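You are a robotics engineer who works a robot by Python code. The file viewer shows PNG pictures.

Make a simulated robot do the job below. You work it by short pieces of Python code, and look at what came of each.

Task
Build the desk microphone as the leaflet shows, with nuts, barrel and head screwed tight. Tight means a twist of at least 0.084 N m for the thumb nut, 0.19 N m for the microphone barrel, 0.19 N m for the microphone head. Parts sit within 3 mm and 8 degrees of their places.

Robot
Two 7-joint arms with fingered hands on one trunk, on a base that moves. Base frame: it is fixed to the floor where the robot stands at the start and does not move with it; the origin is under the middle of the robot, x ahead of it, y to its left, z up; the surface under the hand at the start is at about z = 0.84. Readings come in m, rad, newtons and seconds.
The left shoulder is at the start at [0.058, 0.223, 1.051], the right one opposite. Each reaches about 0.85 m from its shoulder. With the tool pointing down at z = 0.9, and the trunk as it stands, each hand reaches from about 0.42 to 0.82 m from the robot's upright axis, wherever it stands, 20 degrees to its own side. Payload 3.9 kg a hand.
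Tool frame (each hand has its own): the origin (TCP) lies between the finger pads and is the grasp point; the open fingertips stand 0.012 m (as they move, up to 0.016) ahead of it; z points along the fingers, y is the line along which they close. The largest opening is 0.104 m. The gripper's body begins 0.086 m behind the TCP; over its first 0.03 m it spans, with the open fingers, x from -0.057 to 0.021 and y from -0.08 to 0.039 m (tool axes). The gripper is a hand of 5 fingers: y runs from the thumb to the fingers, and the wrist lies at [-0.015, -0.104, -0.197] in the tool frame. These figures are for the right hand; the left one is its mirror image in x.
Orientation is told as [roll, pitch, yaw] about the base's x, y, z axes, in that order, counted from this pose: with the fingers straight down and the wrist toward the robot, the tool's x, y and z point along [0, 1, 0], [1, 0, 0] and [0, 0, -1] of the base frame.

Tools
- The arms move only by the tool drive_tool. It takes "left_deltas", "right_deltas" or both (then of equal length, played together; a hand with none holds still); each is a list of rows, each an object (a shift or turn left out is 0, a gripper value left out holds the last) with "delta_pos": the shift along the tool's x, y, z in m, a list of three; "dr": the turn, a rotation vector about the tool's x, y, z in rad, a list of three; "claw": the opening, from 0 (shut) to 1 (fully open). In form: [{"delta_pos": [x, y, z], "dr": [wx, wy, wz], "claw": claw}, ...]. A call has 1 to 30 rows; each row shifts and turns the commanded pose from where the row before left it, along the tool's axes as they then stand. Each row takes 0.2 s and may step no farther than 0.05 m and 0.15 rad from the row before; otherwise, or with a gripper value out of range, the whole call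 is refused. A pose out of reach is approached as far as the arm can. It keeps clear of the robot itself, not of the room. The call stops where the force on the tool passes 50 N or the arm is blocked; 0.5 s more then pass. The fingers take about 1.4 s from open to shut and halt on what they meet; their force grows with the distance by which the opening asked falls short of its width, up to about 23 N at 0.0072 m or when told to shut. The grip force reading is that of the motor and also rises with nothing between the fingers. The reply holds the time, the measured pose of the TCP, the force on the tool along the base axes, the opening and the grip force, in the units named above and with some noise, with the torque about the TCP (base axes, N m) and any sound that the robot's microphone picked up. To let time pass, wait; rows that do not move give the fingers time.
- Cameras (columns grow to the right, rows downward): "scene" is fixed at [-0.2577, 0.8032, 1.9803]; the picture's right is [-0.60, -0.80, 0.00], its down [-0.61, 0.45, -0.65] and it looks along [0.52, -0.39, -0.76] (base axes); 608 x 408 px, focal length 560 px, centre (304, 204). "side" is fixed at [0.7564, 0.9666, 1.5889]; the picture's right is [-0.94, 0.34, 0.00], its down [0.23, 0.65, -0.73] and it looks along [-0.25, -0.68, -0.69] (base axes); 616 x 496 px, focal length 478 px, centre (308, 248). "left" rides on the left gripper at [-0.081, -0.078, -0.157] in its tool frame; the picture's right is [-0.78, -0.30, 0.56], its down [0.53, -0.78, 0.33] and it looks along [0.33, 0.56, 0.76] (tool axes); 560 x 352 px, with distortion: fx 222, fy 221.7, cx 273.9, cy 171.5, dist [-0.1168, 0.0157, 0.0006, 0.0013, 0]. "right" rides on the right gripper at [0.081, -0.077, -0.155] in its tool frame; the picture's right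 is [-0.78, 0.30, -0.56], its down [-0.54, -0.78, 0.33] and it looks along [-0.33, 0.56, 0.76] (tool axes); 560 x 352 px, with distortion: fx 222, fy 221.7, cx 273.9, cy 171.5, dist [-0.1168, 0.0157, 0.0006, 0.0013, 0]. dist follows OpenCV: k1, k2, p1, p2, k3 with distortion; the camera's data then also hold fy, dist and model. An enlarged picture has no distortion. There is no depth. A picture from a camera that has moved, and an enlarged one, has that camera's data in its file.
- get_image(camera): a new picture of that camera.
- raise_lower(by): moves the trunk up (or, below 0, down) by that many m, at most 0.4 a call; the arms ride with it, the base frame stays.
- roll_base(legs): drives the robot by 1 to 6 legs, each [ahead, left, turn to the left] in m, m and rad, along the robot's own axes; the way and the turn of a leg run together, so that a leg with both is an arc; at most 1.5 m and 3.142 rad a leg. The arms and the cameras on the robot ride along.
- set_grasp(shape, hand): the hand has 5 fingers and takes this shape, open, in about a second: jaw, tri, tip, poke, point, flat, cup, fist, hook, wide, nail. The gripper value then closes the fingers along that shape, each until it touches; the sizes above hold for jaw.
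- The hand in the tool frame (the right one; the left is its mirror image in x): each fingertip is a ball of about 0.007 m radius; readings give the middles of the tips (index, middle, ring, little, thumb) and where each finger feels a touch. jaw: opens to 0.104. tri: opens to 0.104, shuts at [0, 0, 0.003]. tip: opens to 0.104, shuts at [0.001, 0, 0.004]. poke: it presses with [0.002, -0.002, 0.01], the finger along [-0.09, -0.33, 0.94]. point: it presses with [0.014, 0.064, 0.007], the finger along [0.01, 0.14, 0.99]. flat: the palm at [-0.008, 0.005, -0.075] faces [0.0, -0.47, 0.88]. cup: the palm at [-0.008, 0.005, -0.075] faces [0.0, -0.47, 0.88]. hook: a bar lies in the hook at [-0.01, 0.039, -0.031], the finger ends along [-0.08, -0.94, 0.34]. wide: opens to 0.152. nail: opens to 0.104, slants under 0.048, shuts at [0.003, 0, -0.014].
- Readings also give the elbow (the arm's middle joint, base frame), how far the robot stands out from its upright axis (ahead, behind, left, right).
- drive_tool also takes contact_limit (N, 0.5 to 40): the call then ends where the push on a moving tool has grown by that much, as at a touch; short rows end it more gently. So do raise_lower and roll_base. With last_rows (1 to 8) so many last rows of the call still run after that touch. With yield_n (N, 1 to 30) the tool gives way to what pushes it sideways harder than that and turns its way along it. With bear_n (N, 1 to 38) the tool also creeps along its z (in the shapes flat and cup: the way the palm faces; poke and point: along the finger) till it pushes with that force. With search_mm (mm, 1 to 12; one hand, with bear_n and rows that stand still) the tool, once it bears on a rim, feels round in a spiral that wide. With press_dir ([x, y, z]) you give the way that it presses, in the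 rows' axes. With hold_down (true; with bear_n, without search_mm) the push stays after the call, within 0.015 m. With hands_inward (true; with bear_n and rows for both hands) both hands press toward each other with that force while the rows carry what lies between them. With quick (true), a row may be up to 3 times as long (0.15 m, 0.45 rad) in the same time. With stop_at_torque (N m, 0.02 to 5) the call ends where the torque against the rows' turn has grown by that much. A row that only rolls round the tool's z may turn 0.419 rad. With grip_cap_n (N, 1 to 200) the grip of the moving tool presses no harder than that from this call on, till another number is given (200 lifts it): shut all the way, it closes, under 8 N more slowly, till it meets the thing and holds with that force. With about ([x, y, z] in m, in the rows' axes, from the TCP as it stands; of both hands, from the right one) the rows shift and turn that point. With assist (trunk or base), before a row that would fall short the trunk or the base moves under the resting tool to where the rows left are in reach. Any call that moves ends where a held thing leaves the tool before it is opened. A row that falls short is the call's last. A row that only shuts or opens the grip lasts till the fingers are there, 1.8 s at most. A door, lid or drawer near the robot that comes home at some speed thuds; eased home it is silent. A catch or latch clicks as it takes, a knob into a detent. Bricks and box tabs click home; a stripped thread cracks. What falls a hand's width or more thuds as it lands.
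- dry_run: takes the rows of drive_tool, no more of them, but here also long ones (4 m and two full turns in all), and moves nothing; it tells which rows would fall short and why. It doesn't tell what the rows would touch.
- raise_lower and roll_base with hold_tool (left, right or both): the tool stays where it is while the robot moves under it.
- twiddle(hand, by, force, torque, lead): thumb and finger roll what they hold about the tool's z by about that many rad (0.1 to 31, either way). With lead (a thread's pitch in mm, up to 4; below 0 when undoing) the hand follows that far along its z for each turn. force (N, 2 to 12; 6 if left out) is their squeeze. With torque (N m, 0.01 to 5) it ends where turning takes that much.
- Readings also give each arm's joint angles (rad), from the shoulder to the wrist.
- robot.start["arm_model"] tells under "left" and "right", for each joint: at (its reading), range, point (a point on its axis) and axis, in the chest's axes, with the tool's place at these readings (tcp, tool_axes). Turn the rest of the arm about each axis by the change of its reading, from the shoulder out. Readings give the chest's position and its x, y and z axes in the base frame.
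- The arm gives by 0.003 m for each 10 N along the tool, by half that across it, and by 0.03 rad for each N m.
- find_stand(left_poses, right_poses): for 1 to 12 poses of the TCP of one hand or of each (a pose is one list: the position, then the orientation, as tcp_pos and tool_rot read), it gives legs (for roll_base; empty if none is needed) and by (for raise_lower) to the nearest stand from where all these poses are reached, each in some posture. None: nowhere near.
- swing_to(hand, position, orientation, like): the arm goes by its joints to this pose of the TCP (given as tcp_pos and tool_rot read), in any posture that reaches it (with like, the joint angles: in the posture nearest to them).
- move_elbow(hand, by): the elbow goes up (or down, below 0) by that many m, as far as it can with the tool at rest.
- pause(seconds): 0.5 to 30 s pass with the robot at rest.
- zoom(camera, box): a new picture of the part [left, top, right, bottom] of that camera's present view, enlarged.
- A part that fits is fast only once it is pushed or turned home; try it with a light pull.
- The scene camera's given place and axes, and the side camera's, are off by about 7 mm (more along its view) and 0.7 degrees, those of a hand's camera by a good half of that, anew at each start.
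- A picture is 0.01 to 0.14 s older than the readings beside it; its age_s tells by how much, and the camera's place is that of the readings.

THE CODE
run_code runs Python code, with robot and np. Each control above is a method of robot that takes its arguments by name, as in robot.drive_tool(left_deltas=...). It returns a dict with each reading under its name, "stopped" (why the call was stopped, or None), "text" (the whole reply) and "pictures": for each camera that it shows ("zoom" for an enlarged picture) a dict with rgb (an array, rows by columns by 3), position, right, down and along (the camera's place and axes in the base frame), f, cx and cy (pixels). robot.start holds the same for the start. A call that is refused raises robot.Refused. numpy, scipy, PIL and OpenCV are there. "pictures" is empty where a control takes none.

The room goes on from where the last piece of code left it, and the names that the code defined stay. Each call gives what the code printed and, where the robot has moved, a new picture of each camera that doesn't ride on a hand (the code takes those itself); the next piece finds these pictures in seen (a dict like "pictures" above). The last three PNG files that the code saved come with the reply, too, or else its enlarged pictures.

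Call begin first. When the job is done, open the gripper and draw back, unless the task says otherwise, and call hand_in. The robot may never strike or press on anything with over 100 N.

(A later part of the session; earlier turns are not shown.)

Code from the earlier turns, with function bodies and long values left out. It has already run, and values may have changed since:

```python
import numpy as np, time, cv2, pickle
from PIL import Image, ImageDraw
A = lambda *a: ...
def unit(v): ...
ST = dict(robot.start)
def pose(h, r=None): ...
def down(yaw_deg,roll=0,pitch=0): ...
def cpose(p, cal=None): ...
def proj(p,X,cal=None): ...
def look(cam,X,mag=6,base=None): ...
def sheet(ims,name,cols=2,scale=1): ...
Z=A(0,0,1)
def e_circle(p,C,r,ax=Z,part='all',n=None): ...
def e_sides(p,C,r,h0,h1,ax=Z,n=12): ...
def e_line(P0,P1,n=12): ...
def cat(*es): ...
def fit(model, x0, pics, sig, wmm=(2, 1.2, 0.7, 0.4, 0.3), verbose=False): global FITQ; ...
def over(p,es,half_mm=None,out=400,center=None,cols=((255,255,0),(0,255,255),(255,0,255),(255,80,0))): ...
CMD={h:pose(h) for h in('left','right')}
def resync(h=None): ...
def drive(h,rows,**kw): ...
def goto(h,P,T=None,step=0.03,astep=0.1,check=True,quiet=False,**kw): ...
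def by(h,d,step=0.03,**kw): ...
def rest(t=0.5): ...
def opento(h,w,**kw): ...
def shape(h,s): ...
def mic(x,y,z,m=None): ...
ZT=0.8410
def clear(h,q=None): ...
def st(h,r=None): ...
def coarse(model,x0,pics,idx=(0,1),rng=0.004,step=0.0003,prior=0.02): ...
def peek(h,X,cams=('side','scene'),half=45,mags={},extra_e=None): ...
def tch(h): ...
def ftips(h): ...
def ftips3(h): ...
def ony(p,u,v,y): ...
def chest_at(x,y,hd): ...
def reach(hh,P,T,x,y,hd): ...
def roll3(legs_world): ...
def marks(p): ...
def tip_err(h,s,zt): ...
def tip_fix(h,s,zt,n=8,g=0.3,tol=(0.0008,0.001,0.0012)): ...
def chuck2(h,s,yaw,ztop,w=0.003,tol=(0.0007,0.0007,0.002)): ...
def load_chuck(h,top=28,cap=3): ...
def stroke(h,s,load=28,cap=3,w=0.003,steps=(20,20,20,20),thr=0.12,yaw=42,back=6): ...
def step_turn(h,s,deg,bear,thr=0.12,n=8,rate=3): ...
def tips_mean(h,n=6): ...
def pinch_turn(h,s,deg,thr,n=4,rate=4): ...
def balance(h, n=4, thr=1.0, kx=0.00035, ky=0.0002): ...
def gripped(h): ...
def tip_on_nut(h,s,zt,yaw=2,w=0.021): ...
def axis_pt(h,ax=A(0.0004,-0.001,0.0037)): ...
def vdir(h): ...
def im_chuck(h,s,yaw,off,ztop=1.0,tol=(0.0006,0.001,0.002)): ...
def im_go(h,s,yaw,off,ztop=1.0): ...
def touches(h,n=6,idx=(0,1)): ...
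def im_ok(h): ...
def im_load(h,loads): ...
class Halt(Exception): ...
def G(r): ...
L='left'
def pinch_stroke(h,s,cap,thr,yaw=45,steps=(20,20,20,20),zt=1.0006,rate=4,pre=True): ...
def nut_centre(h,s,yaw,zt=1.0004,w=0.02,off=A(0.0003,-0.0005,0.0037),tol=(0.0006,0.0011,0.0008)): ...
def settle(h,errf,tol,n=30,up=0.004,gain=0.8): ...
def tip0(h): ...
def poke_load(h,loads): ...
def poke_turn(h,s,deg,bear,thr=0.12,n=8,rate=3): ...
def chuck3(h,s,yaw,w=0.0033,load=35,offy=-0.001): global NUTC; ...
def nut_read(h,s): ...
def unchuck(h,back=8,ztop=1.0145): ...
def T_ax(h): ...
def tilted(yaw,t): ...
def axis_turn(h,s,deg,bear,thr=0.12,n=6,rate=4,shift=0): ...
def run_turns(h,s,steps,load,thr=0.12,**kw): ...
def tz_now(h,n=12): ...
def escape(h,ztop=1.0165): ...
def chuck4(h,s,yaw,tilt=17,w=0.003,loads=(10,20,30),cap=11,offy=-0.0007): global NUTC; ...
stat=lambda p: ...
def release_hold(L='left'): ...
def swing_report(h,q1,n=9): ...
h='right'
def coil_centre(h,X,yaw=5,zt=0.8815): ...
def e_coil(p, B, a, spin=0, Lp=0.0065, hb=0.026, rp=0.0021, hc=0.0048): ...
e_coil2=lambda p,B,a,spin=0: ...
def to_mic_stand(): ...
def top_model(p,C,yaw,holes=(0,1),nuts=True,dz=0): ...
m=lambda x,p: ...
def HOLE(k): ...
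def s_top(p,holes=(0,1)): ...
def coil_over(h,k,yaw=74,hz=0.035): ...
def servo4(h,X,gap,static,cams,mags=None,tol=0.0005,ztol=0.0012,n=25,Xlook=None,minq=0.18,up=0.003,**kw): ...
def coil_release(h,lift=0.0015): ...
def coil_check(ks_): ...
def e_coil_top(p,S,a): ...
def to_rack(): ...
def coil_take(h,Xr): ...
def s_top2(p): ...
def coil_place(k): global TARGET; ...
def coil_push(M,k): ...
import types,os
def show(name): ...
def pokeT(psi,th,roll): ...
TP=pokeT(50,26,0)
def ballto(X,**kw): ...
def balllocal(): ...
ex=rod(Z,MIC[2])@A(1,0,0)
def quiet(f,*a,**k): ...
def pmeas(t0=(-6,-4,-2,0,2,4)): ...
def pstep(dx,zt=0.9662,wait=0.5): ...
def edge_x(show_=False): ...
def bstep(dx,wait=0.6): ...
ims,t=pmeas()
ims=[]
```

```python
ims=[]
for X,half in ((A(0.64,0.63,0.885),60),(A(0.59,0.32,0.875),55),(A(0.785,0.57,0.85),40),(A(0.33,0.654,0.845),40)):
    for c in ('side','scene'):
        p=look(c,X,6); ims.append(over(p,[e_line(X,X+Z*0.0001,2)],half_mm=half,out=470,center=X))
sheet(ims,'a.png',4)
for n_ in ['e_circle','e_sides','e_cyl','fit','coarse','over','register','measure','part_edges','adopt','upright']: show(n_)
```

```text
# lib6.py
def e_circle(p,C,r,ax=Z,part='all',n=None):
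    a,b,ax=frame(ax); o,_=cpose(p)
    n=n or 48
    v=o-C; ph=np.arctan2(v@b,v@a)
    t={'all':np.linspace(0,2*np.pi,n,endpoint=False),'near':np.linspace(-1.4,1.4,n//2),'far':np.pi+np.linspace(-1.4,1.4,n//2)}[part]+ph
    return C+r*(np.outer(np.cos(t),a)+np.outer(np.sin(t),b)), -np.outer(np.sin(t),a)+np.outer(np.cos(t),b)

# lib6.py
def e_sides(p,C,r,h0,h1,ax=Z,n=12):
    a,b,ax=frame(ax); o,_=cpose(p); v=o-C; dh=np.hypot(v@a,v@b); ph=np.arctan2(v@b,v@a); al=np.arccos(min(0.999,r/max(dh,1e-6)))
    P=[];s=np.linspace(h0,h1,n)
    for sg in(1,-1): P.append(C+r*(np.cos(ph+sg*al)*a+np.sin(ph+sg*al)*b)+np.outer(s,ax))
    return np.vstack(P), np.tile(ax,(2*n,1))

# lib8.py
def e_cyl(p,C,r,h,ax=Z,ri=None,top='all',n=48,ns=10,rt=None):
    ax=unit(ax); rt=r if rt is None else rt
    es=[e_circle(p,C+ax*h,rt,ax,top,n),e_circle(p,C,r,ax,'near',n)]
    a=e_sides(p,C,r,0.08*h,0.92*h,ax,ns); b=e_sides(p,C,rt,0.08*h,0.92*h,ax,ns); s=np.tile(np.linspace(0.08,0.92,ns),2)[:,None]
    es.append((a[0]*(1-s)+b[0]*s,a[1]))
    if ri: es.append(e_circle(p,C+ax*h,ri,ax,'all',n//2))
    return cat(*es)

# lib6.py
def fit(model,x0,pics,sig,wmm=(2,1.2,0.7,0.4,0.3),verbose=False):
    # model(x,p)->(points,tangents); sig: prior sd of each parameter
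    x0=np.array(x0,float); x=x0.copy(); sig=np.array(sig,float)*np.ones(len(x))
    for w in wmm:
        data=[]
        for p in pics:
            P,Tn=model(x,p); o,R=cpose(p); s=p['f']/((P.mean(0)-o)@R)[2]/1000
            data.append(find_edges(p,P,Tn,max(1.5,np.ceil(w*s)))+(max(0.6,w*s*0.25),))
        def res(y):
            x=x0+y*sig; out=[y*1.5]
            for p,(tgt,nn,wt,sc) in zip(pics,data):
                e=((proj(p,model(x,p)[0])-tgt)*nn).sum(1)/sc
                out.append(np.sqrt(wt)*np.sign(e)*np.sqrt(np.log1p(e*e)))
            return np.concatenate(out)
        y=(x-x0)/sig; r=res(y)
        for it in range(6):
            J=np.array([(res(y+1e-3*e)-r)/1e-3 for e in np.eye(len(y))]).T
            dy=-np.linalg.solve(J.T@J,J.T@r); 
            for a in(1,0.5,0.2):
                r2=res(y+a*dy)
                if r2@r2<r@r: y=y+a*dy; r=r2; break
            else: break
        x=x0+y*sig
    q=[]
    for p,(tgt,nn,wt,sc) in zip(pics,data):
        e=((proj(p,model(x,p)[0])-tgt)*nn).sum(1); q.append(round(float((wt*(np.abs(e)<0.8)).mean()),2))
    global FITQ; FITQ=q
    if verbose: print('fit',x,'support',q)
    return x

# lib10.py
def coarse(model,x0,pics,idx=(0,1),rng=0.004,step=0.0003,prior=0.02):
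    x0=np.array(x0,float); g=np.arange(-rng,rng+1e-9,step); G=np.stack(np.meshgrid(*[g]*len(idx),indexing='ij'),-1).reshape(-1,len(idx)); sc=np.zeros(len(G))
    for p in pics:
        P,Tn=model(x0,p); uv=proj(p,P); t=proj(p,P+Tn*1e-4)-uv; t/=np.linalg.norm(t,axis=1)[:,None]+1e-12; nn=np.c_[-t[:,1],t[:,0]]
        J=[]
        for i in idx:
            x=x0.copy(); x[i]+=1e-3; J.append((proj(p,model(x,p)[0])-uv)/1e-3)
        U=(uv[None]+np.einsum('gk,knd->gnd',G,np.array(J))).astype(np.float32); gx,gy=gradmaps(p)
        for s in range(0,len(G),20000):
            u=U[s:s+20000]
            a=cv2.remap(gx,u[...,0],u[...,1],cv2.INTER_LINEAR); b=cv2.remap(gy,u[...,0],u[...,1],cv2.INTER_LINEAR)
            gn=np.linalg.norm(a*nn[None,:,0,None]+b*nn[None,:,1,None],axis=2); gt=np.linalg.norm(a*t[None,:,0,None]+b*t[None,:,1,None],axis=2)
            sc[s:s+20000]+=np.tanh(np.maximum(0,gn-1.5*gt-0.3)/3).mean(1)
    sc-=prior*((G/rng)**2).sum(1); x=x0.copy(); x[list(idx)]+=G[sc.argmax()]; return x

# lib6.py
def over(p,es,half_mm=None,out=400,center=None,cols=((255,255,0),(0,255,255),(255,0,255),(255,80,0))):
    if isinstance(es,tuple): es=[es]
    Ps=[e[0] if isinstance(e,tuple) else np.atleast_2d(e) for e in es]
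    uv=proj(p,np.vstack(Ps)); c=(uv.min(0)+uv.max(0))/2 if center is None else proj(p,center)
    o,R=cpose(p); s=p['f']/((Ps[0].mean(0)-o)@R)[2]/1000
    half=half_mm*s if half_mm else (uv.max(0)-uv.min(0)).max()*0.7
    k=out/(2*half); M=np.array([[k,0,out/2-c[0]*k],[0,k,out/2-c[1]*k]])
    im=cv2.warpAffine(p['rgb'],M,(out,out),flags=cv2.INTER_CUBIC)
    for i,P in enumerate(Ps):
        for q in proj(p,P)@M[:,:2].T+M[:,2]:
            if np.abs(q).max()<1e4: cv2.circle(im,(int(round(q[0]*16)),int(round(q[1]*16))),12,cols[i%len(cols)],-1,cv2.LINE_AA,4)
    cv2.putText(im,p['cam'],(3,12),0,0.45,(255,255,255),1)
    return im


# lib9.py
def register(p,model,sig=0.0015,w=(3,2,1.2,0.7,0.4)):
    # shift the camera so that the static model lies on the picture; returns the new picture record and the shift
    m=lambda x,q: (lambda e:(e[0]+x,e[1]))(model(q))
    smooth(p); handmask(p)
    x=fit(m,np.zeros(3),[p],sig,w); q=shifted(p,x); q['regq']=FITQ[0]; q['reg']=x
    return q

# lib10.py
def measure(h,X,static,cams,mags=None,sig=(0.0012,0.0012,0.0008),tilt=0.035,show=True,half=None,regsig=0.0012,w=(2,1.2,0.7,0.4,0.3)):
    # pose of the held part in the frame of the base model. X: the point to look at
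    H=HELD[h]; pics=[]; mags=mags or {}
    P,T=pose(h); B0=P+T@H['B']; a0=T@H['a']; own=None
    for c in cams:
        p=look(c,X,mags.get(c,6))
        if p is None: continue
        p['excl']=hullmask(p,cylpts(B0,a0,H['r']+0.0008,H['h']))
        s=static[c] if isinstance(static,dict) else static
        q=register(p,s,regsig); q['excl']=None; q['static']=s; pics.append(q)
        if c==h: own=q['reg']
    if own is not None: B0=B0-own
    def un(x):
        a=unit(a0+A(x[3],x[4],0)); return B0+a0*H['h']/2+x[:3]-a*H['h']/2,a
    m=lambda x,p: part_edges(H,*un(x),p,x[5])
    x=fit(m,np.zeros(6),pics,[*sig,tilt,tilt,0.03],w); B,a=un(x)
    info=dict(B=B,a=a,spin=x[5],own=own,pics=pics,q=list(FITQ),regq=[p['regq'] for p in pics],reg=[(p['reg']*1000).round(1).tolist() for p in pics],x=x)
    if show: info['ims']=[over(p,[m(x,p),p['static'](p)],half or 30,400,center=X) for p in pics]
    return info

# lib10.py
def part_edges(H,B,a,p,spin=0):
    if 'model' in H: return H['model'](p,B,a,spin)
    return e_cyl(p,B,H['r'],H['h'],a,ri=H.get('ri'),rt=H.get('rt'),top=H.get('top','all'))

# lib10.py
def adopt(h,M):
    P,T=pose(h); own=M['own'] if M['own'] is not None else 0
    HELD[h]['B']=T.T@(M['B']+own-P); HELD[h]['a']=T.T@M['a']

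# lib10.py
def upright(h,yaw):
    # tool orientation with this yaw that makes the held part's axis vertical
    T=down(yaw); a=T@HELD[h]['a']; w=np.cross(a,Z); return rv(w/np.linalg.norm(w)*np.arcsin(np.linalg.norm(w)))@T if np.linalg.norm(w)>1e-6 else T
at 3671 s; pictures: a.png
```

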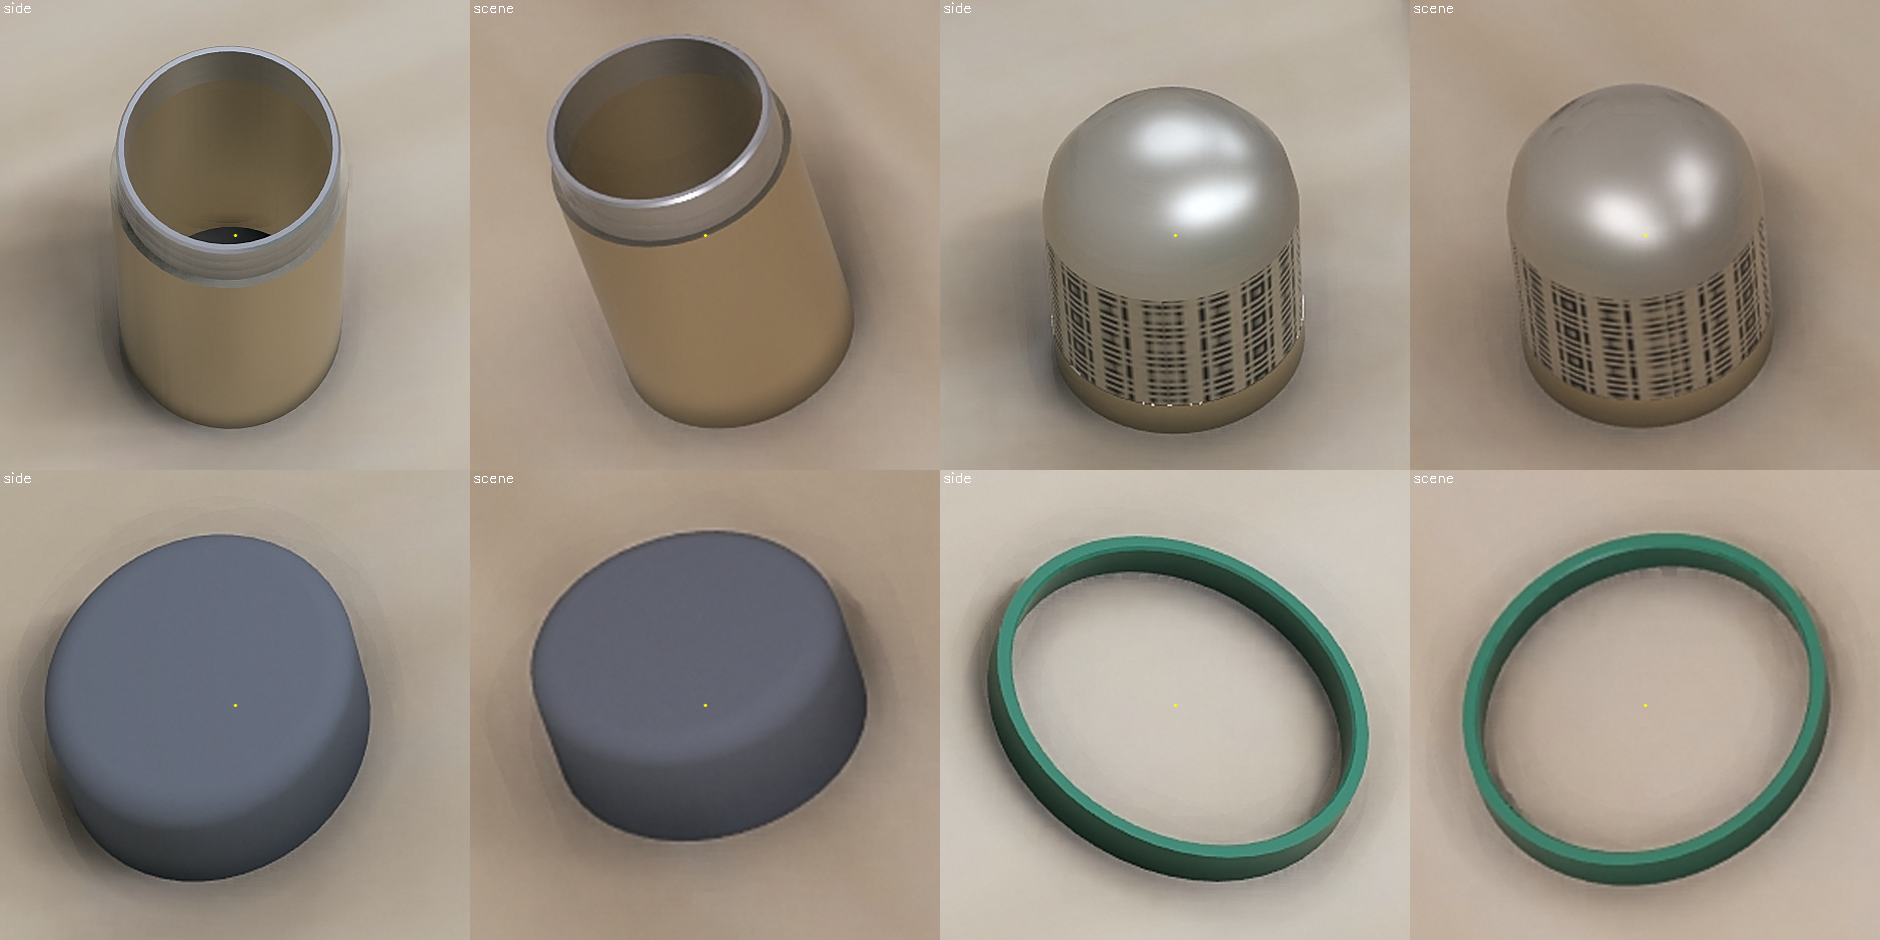

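```python
def e_barrel(p,B,a,g):
    ro,hs,rn,H,ri=g; a=unit(a)
    return cat(e_circle(p,B,ro,a,'near'),e_sides(p,B,ro,0.006,hs-0.004,a,16),e_circle(p,B+a*hs,ro,a,'near'),e_circle(p,B+a*H,ri,a,'all'),e_circle(p,B+a*H,rn,a,'far'))
pics=[look(c,A(0.64,0.63,0.885),6) for c in('side','scene')]
mb=lambda x,p:e_barrel(p,x[:3],Z,x[3:])
best=None
for H0 in (0.084,0.088,0.092):
    x0=A(0.641,0.63,ZT,0.029,H0-0.012,0.0265,H0,0.025)
    x0=coarse(mb,x0,pics,(0,1),0.005)
    x=fit(mb,x0,pics,[0.002,0.002,0.001,0.001,0.003,0.001,0.003,0.001],(2,1.5,1,0.6,0.4,0.3)); print(x.round(4),FITQ)
    if best is None or sum(FITQ)>best[0]: best=(sum(FITQ),x)
XB=best[1]; ims=[over(p,[mb(XB,p)],58,600) for p in pics]
def e_head(p,B,a,g):
    r,hc,hd=g; a=unit(a); C=B+a*hc; o,_=cpose(p)
    # dome as a sphere cap silhouette (radius r)
    v=unit(o-C); dd=np.linalg.norm(o-C); u=unit(a-v*(a@v)); w=np.cross(v,u); t=np.linspace(-1.3,1.3,24); rr=hd*np.sqrt(1-(hd/dd)**2)
    P=C+v*hd*hd/dd+rr*(np.outer(np.cos(t),u)+np.outer(np.sin(t),w)); Tn=-np.outer(np.sin(t),u)+np.outer(np.cos(t),w)
    return cat(e_circle(p,B,r,a,'near'),e_sides(p,B,r,0.003,hc-0.002,a,10),(P,Tn))
pics2=[look(c,A(0.59,0.32,0.875),6) for c in('side','scene')]
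mh_=lambda x,p:e_head(p,x[:3],Z,x[3:])
x0=coarse(mh_,A(0.59,0.32,ZT,0.03,0.044,0.03),pics2,(0,1),0.005)
XH=fit(mh_,x0,pics2,[0.002,0.002,0.001,0.001,0.004,0.002],(3,2,1.5,1,0.6,0.4)); print(XH.round(4),FITQ)
ims+=[over(p,[mh_(XH,p)],55,600) for p in pics2]
sheet(ims,'a.png',2)
```

```text
[0.6446 0.6298 0.8412 0.0296 0.0735 0.0255 0.0875 0.0255] [0.12, 0.83]
[0.6417 0.6302 0.8402 0.0295 0.078  0.0255 0.092  0.0254] [0.8, 0.96]
[0.6417 0.6302 0.8402 0.0295 0.0805 0.0255 0.0921 0.0254] [0.72, 0.88]
[0.5909 0.3213 0.8403 0.0297 0.0427 0.0302] [0.79, 0.85]
at 3671 s; pictures: a.png
```

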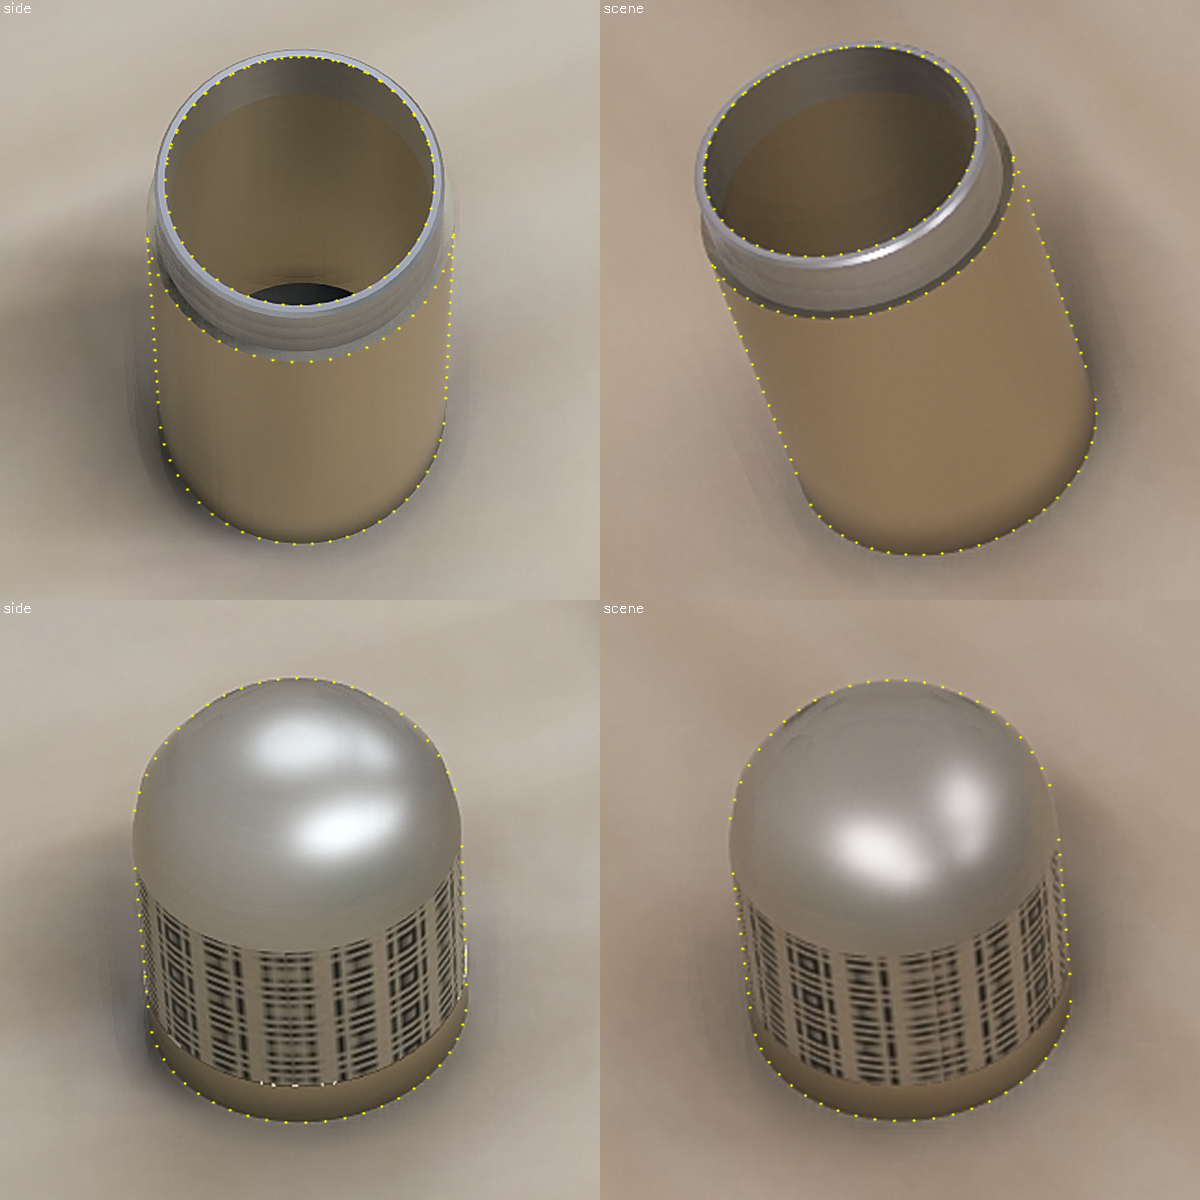

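```python
GB=A(0.0295,0.078,0.0268,0.092,0.0254); XBAR=A(0.6417,0.6302,0.8405); XHEAD=A(0.5909,0.3213,0.8405)
G(goto(h,A(0.20,-0.04,1.12),down(50))); print(ST['right_joint angles'])
shape(h,'tri'); resync(h)
for b in ((-0.05,0.48,0.5),(-0.04,0.62,0.3),(-0.08,0.66,0.2)):
    print(b,[(y_,reach(h,XBAR+Z*0.066,down(y_),*b)) for y_ in (20,50,80)])
print(ST.get('stands out') , [k for k in ST.keys()])
```

```text
r p=[ 0.2008 -0.0411  1.1202] rpy=[ 0.2  0.1 49.8] F=[0.6 0.2 0.6] T=[0.07, 0.03, 0.01] w=0.0001 g=0.0 
[2.014, 0.634, -1.086, 1.511, 1.716, -1.574, 0.117]
(-0.05, 0.48, 0.5) [(20, (np.float64(0.0), np.float64(0.68), np.float64(1.34))), (50, (np.float64(0.1), np.float64(0.84), np.float64(1.26))), (80, (np.float64(0.0), np.float64(0.74), np.float64(0.98)))]
(-0.04, 0.62, 0.3) [(20, (np.float64(0.0), np.float64(0.73), np.float64(1.46))), (50, (np.float64(0.1), np.float64(0.83), np.float64(1.33))), (80, (np.float64(0.0), np.float64(0.67), np.float64(1.02)))]
(-0.08, 0.66, 0.2) [(20, (np.float64(0.0), np.float64(0.81), np.float64(1.18))), (50, (np.float64(0.0), np.float64(0.83), np.float64(0.98))), (80, (np.float64(0.0), np.float64(0.39), np.float64(0.42)))]
[0.583, 0.425, 0.542, 0.481] ['stopped', 'text', 'time', 'left_tcp_pos', 'left_tool_rot', 'left_contact_force', 'left_ft_torque', 'left_grip_width', 'left_finger_force', 'left_shape', 'left_fingertips', 'left_joint angles', 'left_elbow', 'right_tcp_pos', 'right_tool_rot', 'right_contact_force', 'right_ft_torque', 'right_grip_width', 'right_finger_force', 'right_shape', 'right_fingertips', 'right_joint angles', 'right_elbow', 'trunk travel left (down, up)', 'robot x, y, heading', 'stands out', 'chest position', 'chest axes']
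at 3678 s; pictures: scene, side
```

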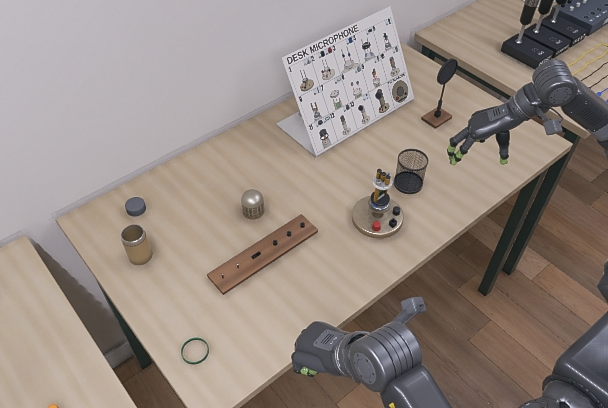

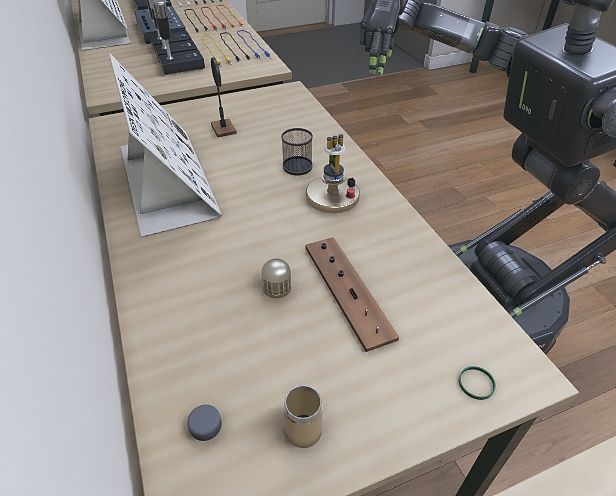

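```python
z=robot.zoom(camera='scene',box=[300,85,400,152])['pictures']['zoom']; Image.fromarray(z['rgb']).resize((1216,816),Image.LANCZOS).save('a.png')
z=robot.zoom(camera='scene',box=[335,50,435,117])['pictures']['zoom']; Image.fromarray(z['rgb']).resize((1216,816),Image.LANCZOS).save('b.png')
print([f for f in os.listdir('.') if 'leaf' in f.lower()])
```

```text
[]
at 3678 s; pictures: a.png, b.png
```

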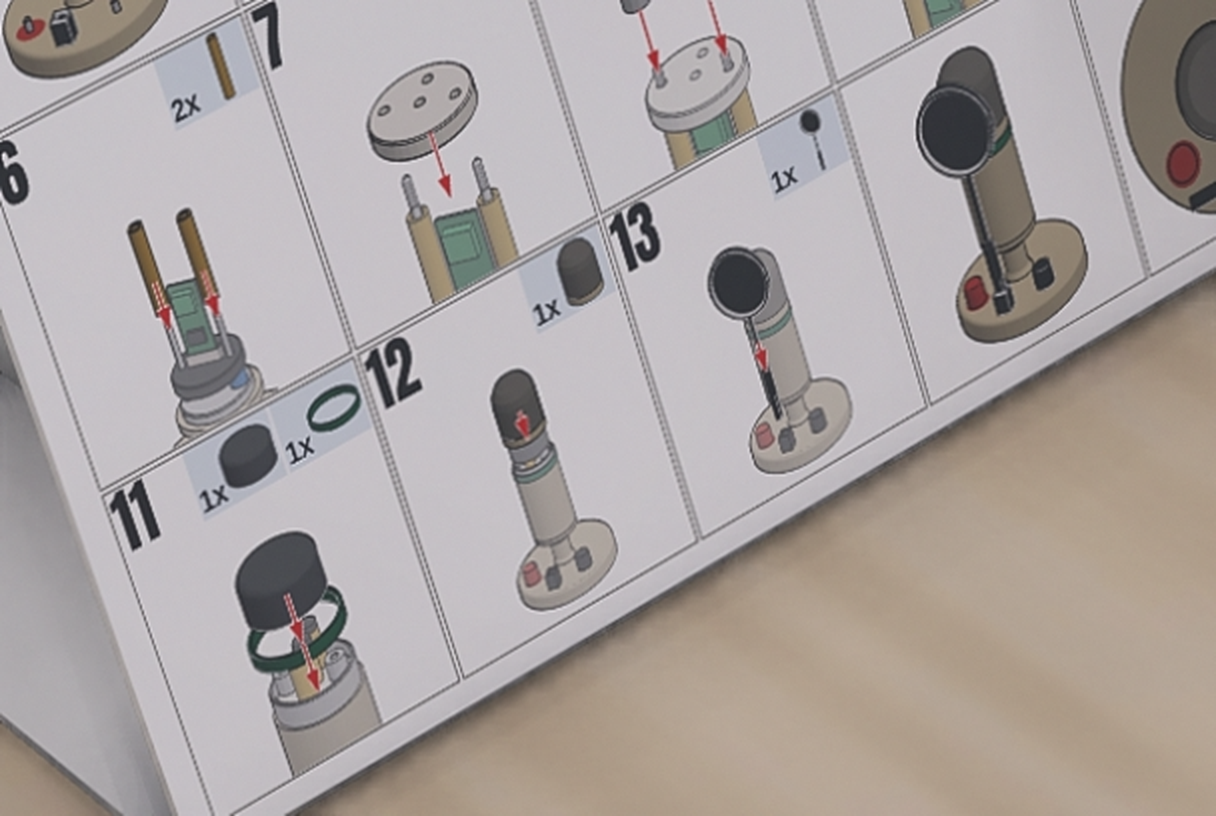

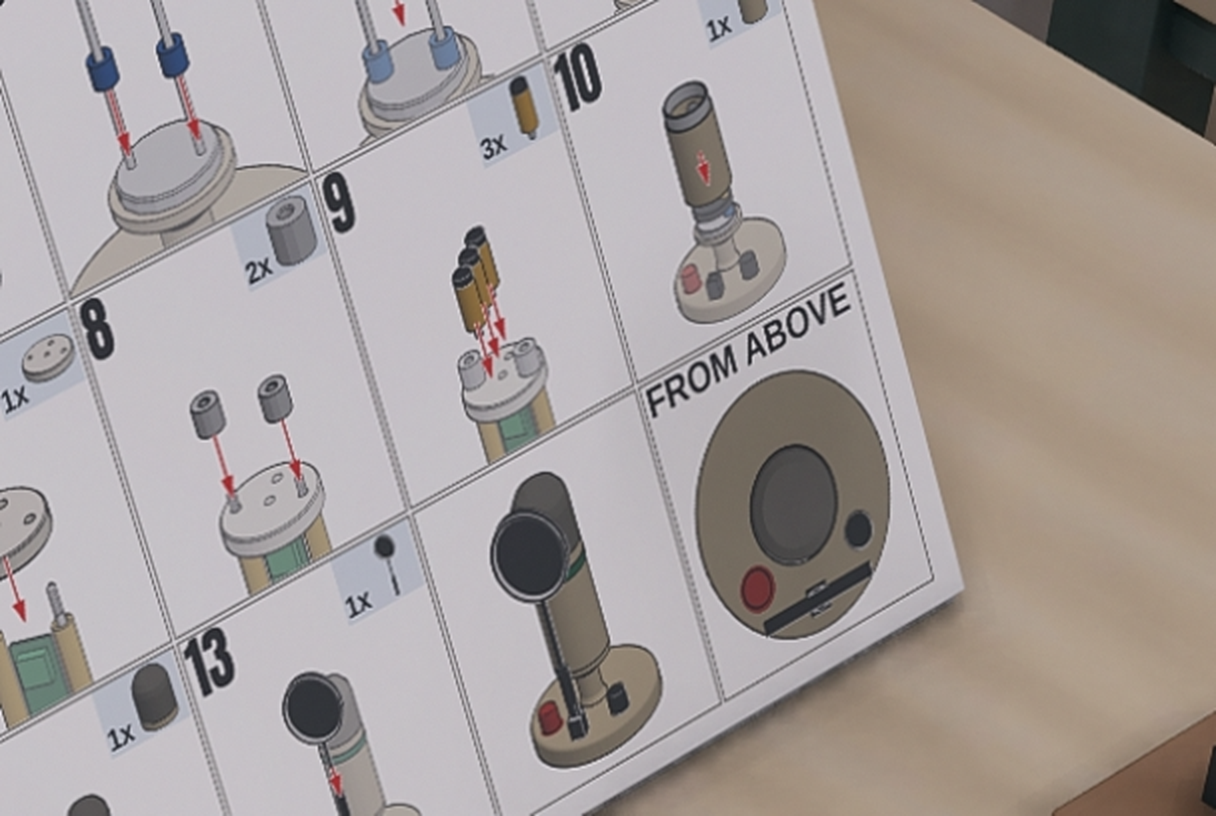

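```python
r=roll3([(-0.25,0.48,0.3),(-0.05,0.48,0.5)]); resync()
print(st(h),ST['right_joint angles']); print(st(L))
G(goto(h,XBAR+Z*0.16,down(50))); print(ST['right_joint angles'],clear(h))
opento(h,0.085); rest(); print(st(h)); print(np.array(ftips(h)).round(4) if ftips(h) is not None else None); print(ST['right_fingertips'])
sheet(peek(h,XBAR+Z*0.09,('side','scene','right'),half=90,mags={'side':3,'scene':4,'right':2}),'a.png',3)
```

```text
base [-0.0434, 0.4854, 0.492] None 
r p=[0.47   0.626  1.1192] rpy=[ 0.1 -0.2 77.6] F=[-0.2 -0.2 -0.1] T=[0.02, -0.01, 0.01] w=0.103 g=0.1 [2.014, 0.634, -1.086, 1.511, 1.716, -1.574, 0.117]
l p=[0.0465 1.0554 1.1309] rpy=[-0.1  0.1 39.6] F=[-0.2  0.2  0.1] T=[-0.04, 0.01, 0.0] w=0.0001 g=0.0
r p=[0.6415 0.6318 0.9997] rpy=[ 0.3  0.3 50.2] F=[-0.7  0.2 -0.4] T=[0.0, -0.02, -0.02] w=0.103 g=0.1 
[1.854, 0.592, -1.244, 1.182, 1.382, -1.333, 0.199] table 148mm
r p=[0.6414 0.6319 0.9997] rpy=[ 0.3  0.3 50.2] F=[-0.5 -0.2 -0. ] T=[0.0, 0.02, -0.02] w=0.0862 g=0.1
[  7.5  49.    3.7  -0.1 -50.    3.1]
[[0.0075, 0.049, 0.0037], [-0.0093, 0.0485, 0.0038], [-0.0251, -0.0075, -0.0548], [-0.0365, -0.0074, -0.0621], [-0.0001, -0.05, 0.0031]]
at 3690 s; pictures: scene, side, a.png
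```

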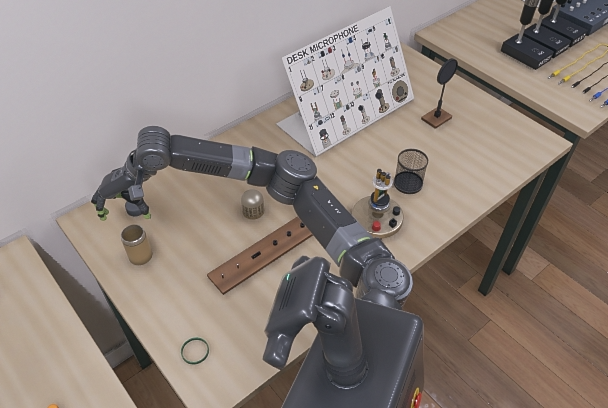

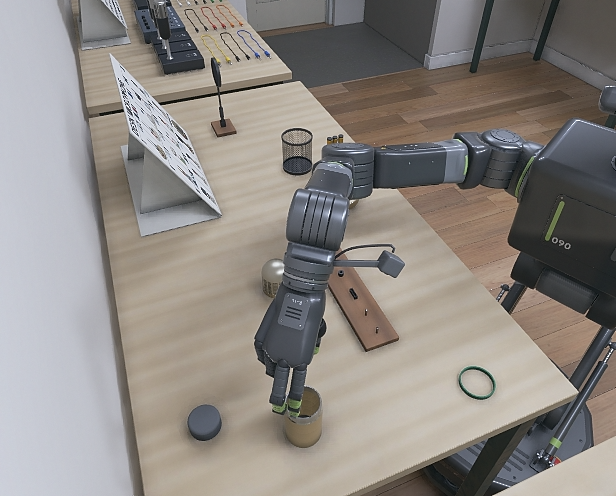

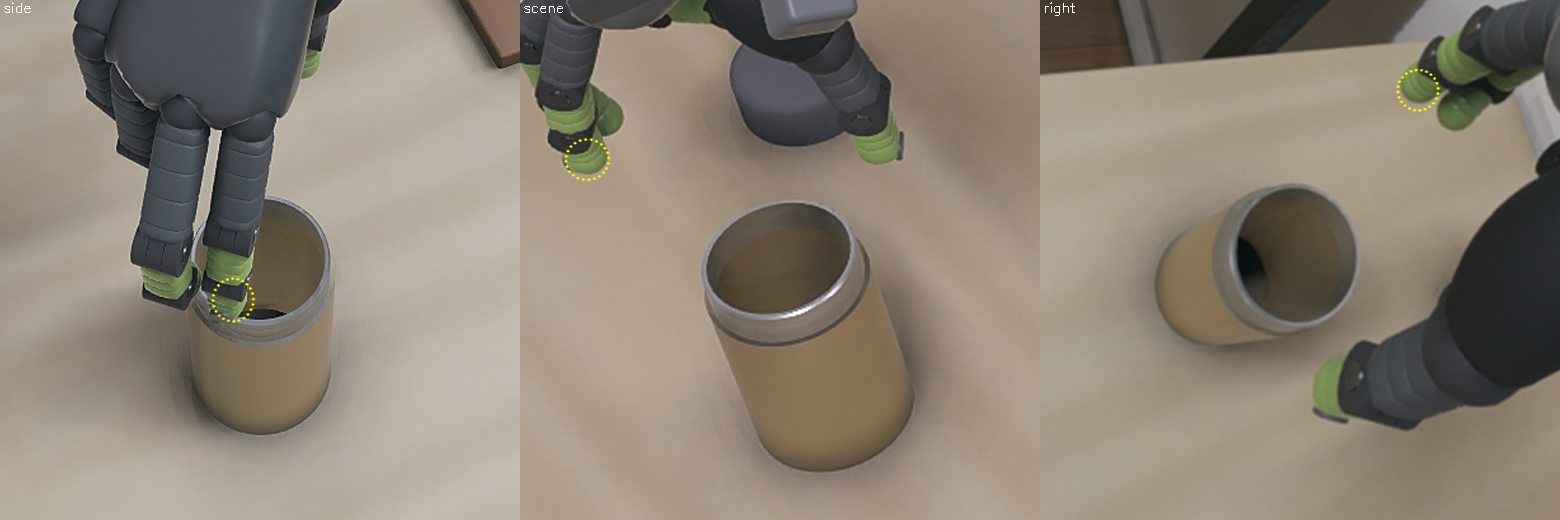

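```python
shape(h,'jaw'); resync(h); opento(h,0.082); rest(); print(ST['right_fingertips'])
def e_bar(p,B,a,spin=0):
    ro,hs,rn,H,ri=GB; a=unit(a)
    return cat(e_circle(p,B,ro,a,'near'),e_sides(p,B,ro,0.006,hs-0.004,a,16),e_circle(p,B+a*hs,ro,a,'near'),e_circle(p,B+a*H,ri,a,'all'))
def own_locate(model,X,mag=3,rng=0.005,zc=0.045,half=65):
    p=look(h,X+Z*zc,mag); m=lambda x,q:model(q,x[:3],Z)
    x=coarse(m,X,[p],(0,1),rng); x=fit(m,x,[p],[0.002,0.002,0.0006],(2,1.2,0.7,0.4,0.3))
    return x,over(p,[m(x,p)],half,600,center=X+Z*zc)
G(goto(h,XBAR+Z*0.125,down(50)))
x,im=own_locate(e_bar,XBAR); print(x.round(4),FITQ)
sheet([im]+peek(h,XBAR+Z*0.09,('side','scene'),half=70,mags={'side':3,'scene':4}),'a.png',3)
```

```text
[[0.006, 0.0484, 0.0052], [-0.0112, 0.0491, 0.0037], [-0.0265, 0.0481, 0.0002], [-0.042, 0.0463, -0.014], [-0.0007, -0.0488, 0.0035]]
r p=[0.6426 0.6284 0.9678] rpy=[-0.2 -0.2 50. ] F=[ 0.4 -0.5  0.1] T=[0.0, -0.02, 0.01] w=0.0847 g=0.0 
[0.6409 0.6307 0.8413] [0.81]
at 3694 s; pictures: scene, side, a.png
```

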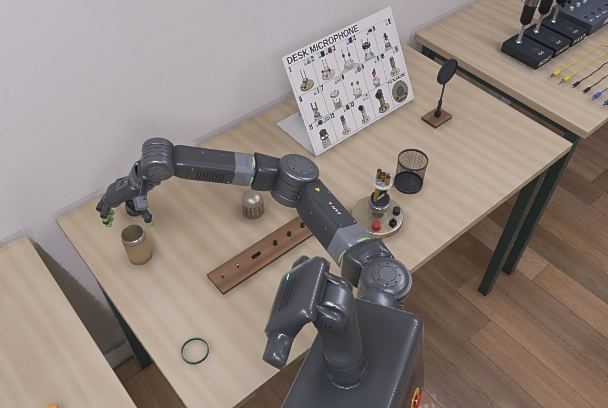

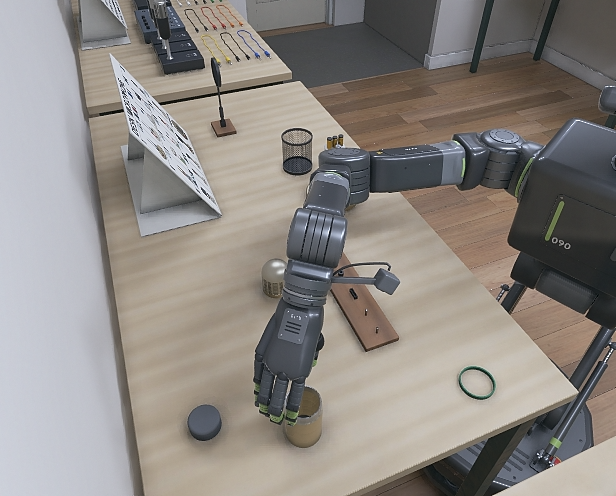

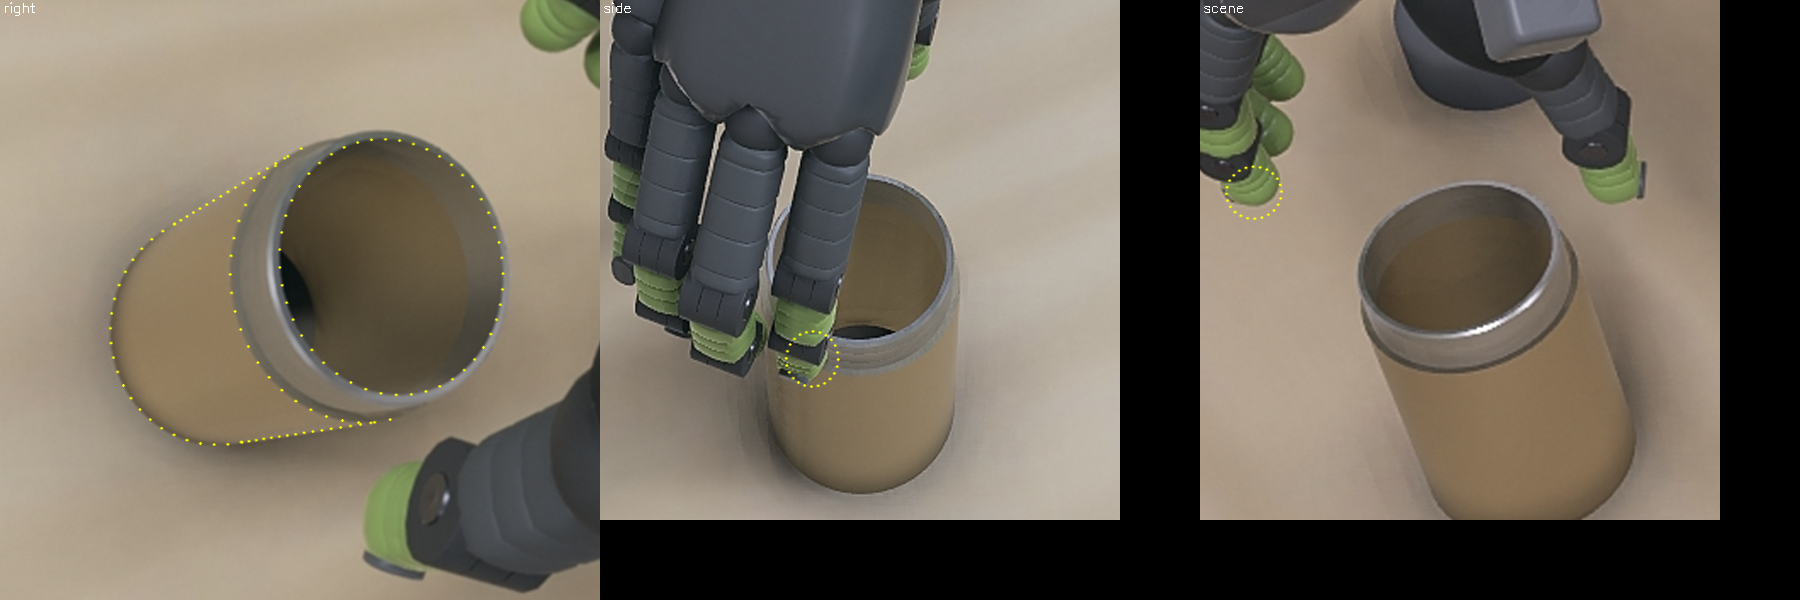

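```python
XB0=x.copy(); AXJ=A(-0.0025,-0.0005,0)
T=down(50); Pg=A(XB0[0],XB0[1],0.9115)-T@AXJ
G(goto(h,Pg,T,step=0.008,contact_limit=3)); rest()
def toolerr(X,ax=AXJ):
    P,T=pose(h); e=T.T@(A(X[0],X[1],P[2])-P)-ax; return e
print('err',toolerr(XB0).round(4))
for i in range(6):
    e=toolerr(XB0)
    if np.abs(e[:2]).max()<0.0008: break
    P,T_=CMD[h]; G(drive(h,[{'delta_pos':(A(e[0],e[1],0)*0.4).tolist()}]*2+[{}])); rest()
print('err',toolerr(XB0).round(4))
opento(h,0.064); rest(); print(st(h),tch(h)); print(ST['right_fingertips'])
sheet(peek(h,XBAR+Z*0.07,('side','scene','right'),half=70,mags={'side':3,'scene':4,'right':2}),'a.png',3)
```

```text
r p=[0.6379 0.6308 0.912 ] rpy=[-0.2 -0.2 50. ] F=[-0.5  0.3 -0.3] T=[0.01, 0.02, -0.01] w=0.0847 g=0.2 
err [0.0001 0.0024 0.    ]
err [-0.0006 -0.0003  0.    ]
r p=[0.6391 0.6332 0.9136] rpy=[-0.2 -0.2 50. ] F=[-0.5  0.  -0.5] T=[0.0, -0.02, -0.01] w=0.0645 g=0.1 [None, None, None, None, None]
[[0.0054, 0.0391, 0.004], [-0.0109, 0.0386, 0.0046], [-0.0272, 0.0398, 0.0003], [-0.0432, 0.0404, -0.0119], [0.0001, -0.0403, 0.003]]
at 3703 s; pictures: scene, side, a.png
```

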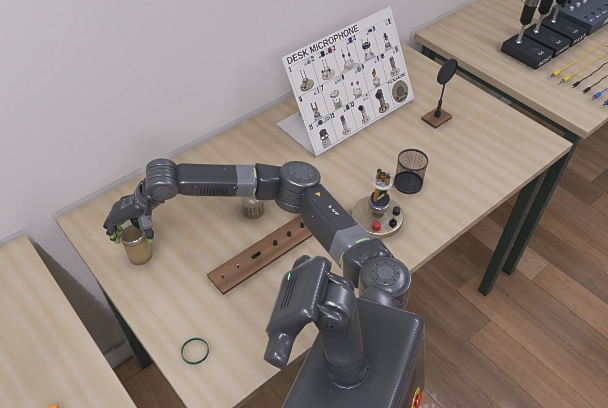

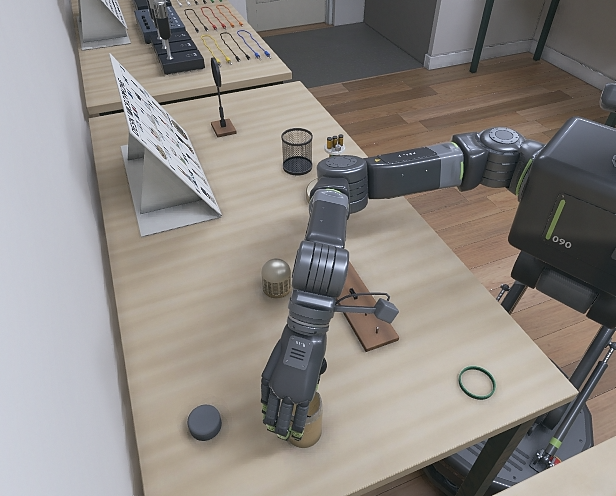

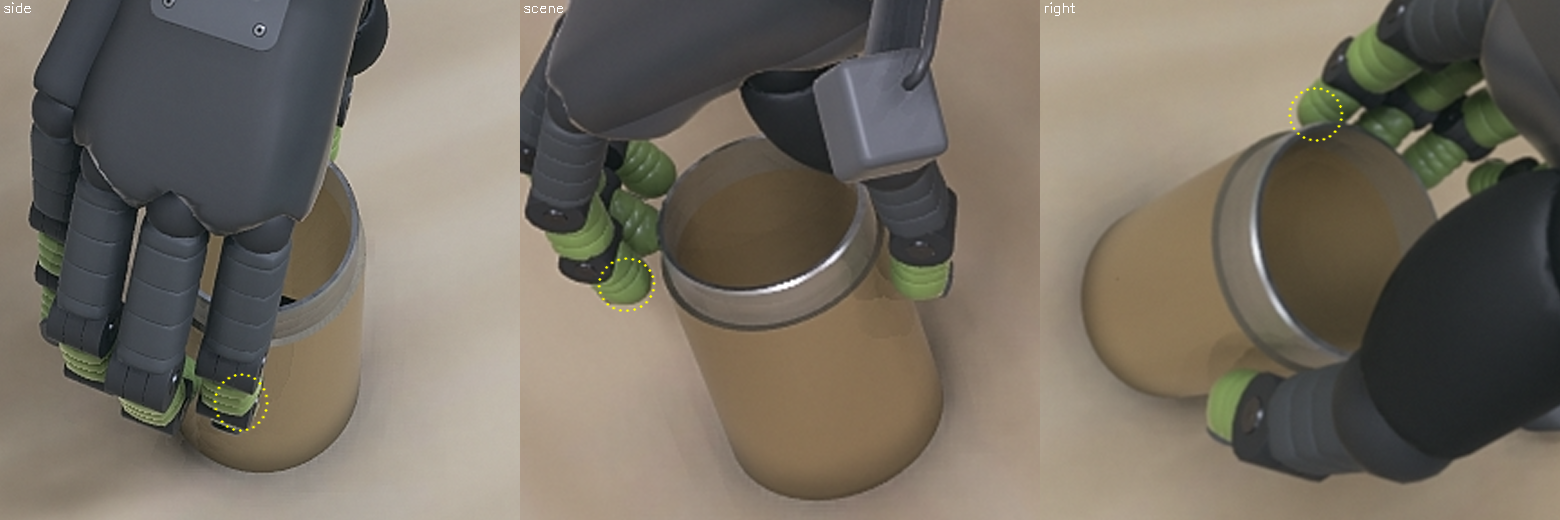

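```python
opento(h,0.053,grip_cap_n=8); rest(1.0); print(st(h),tch(h)); print(ST['right_fingertips']); print([l for l in ST['text'].split('\n') if 'touch' in l.lower()])
x,im=own_locate(e_bar,XB0,rng=0.003); print(x.round(4),FITQ,toolerr(x).round(4))
sheet([im]+peek(h,XBAR+Z*0.07,('side','scene'),half=60,mags={'side':4,'scene':5}),'a.png',3)
```

```text
r p=[0.639  0.6331 0.9138] rpy=[-0.2 -0.2 50. ] F=[ 0.2 -0.1  0.4] T=[0.01, 0.01, 0.01] w=0.0535 g=2.5 [[5.9, 29.2, 4.6], [-9.4, 27.8, 3.6], None, None, [1.6, -28.6, 3.1]]
[[0.0061, 0.0339, 0.0045], [-0.0109, 0.0347, 0.0039], [-0.0275, 0.0278, 0.0002], [-0.0418, 0.0307, -0.0116], [0.0009, -0.0344, 0.003]]
['right_touch: [[0.0059, 0.0292, 0.0046], [-0.0094, 0.0278, 0.0036], -, -, [0.0016, -0.0286, 0.0031]]']
[0.6426 0.6324 0.8415] [0.59] [-0.0007  0.0023  0.    ]
at 3705 s; pictures: scene, side, a.png
```

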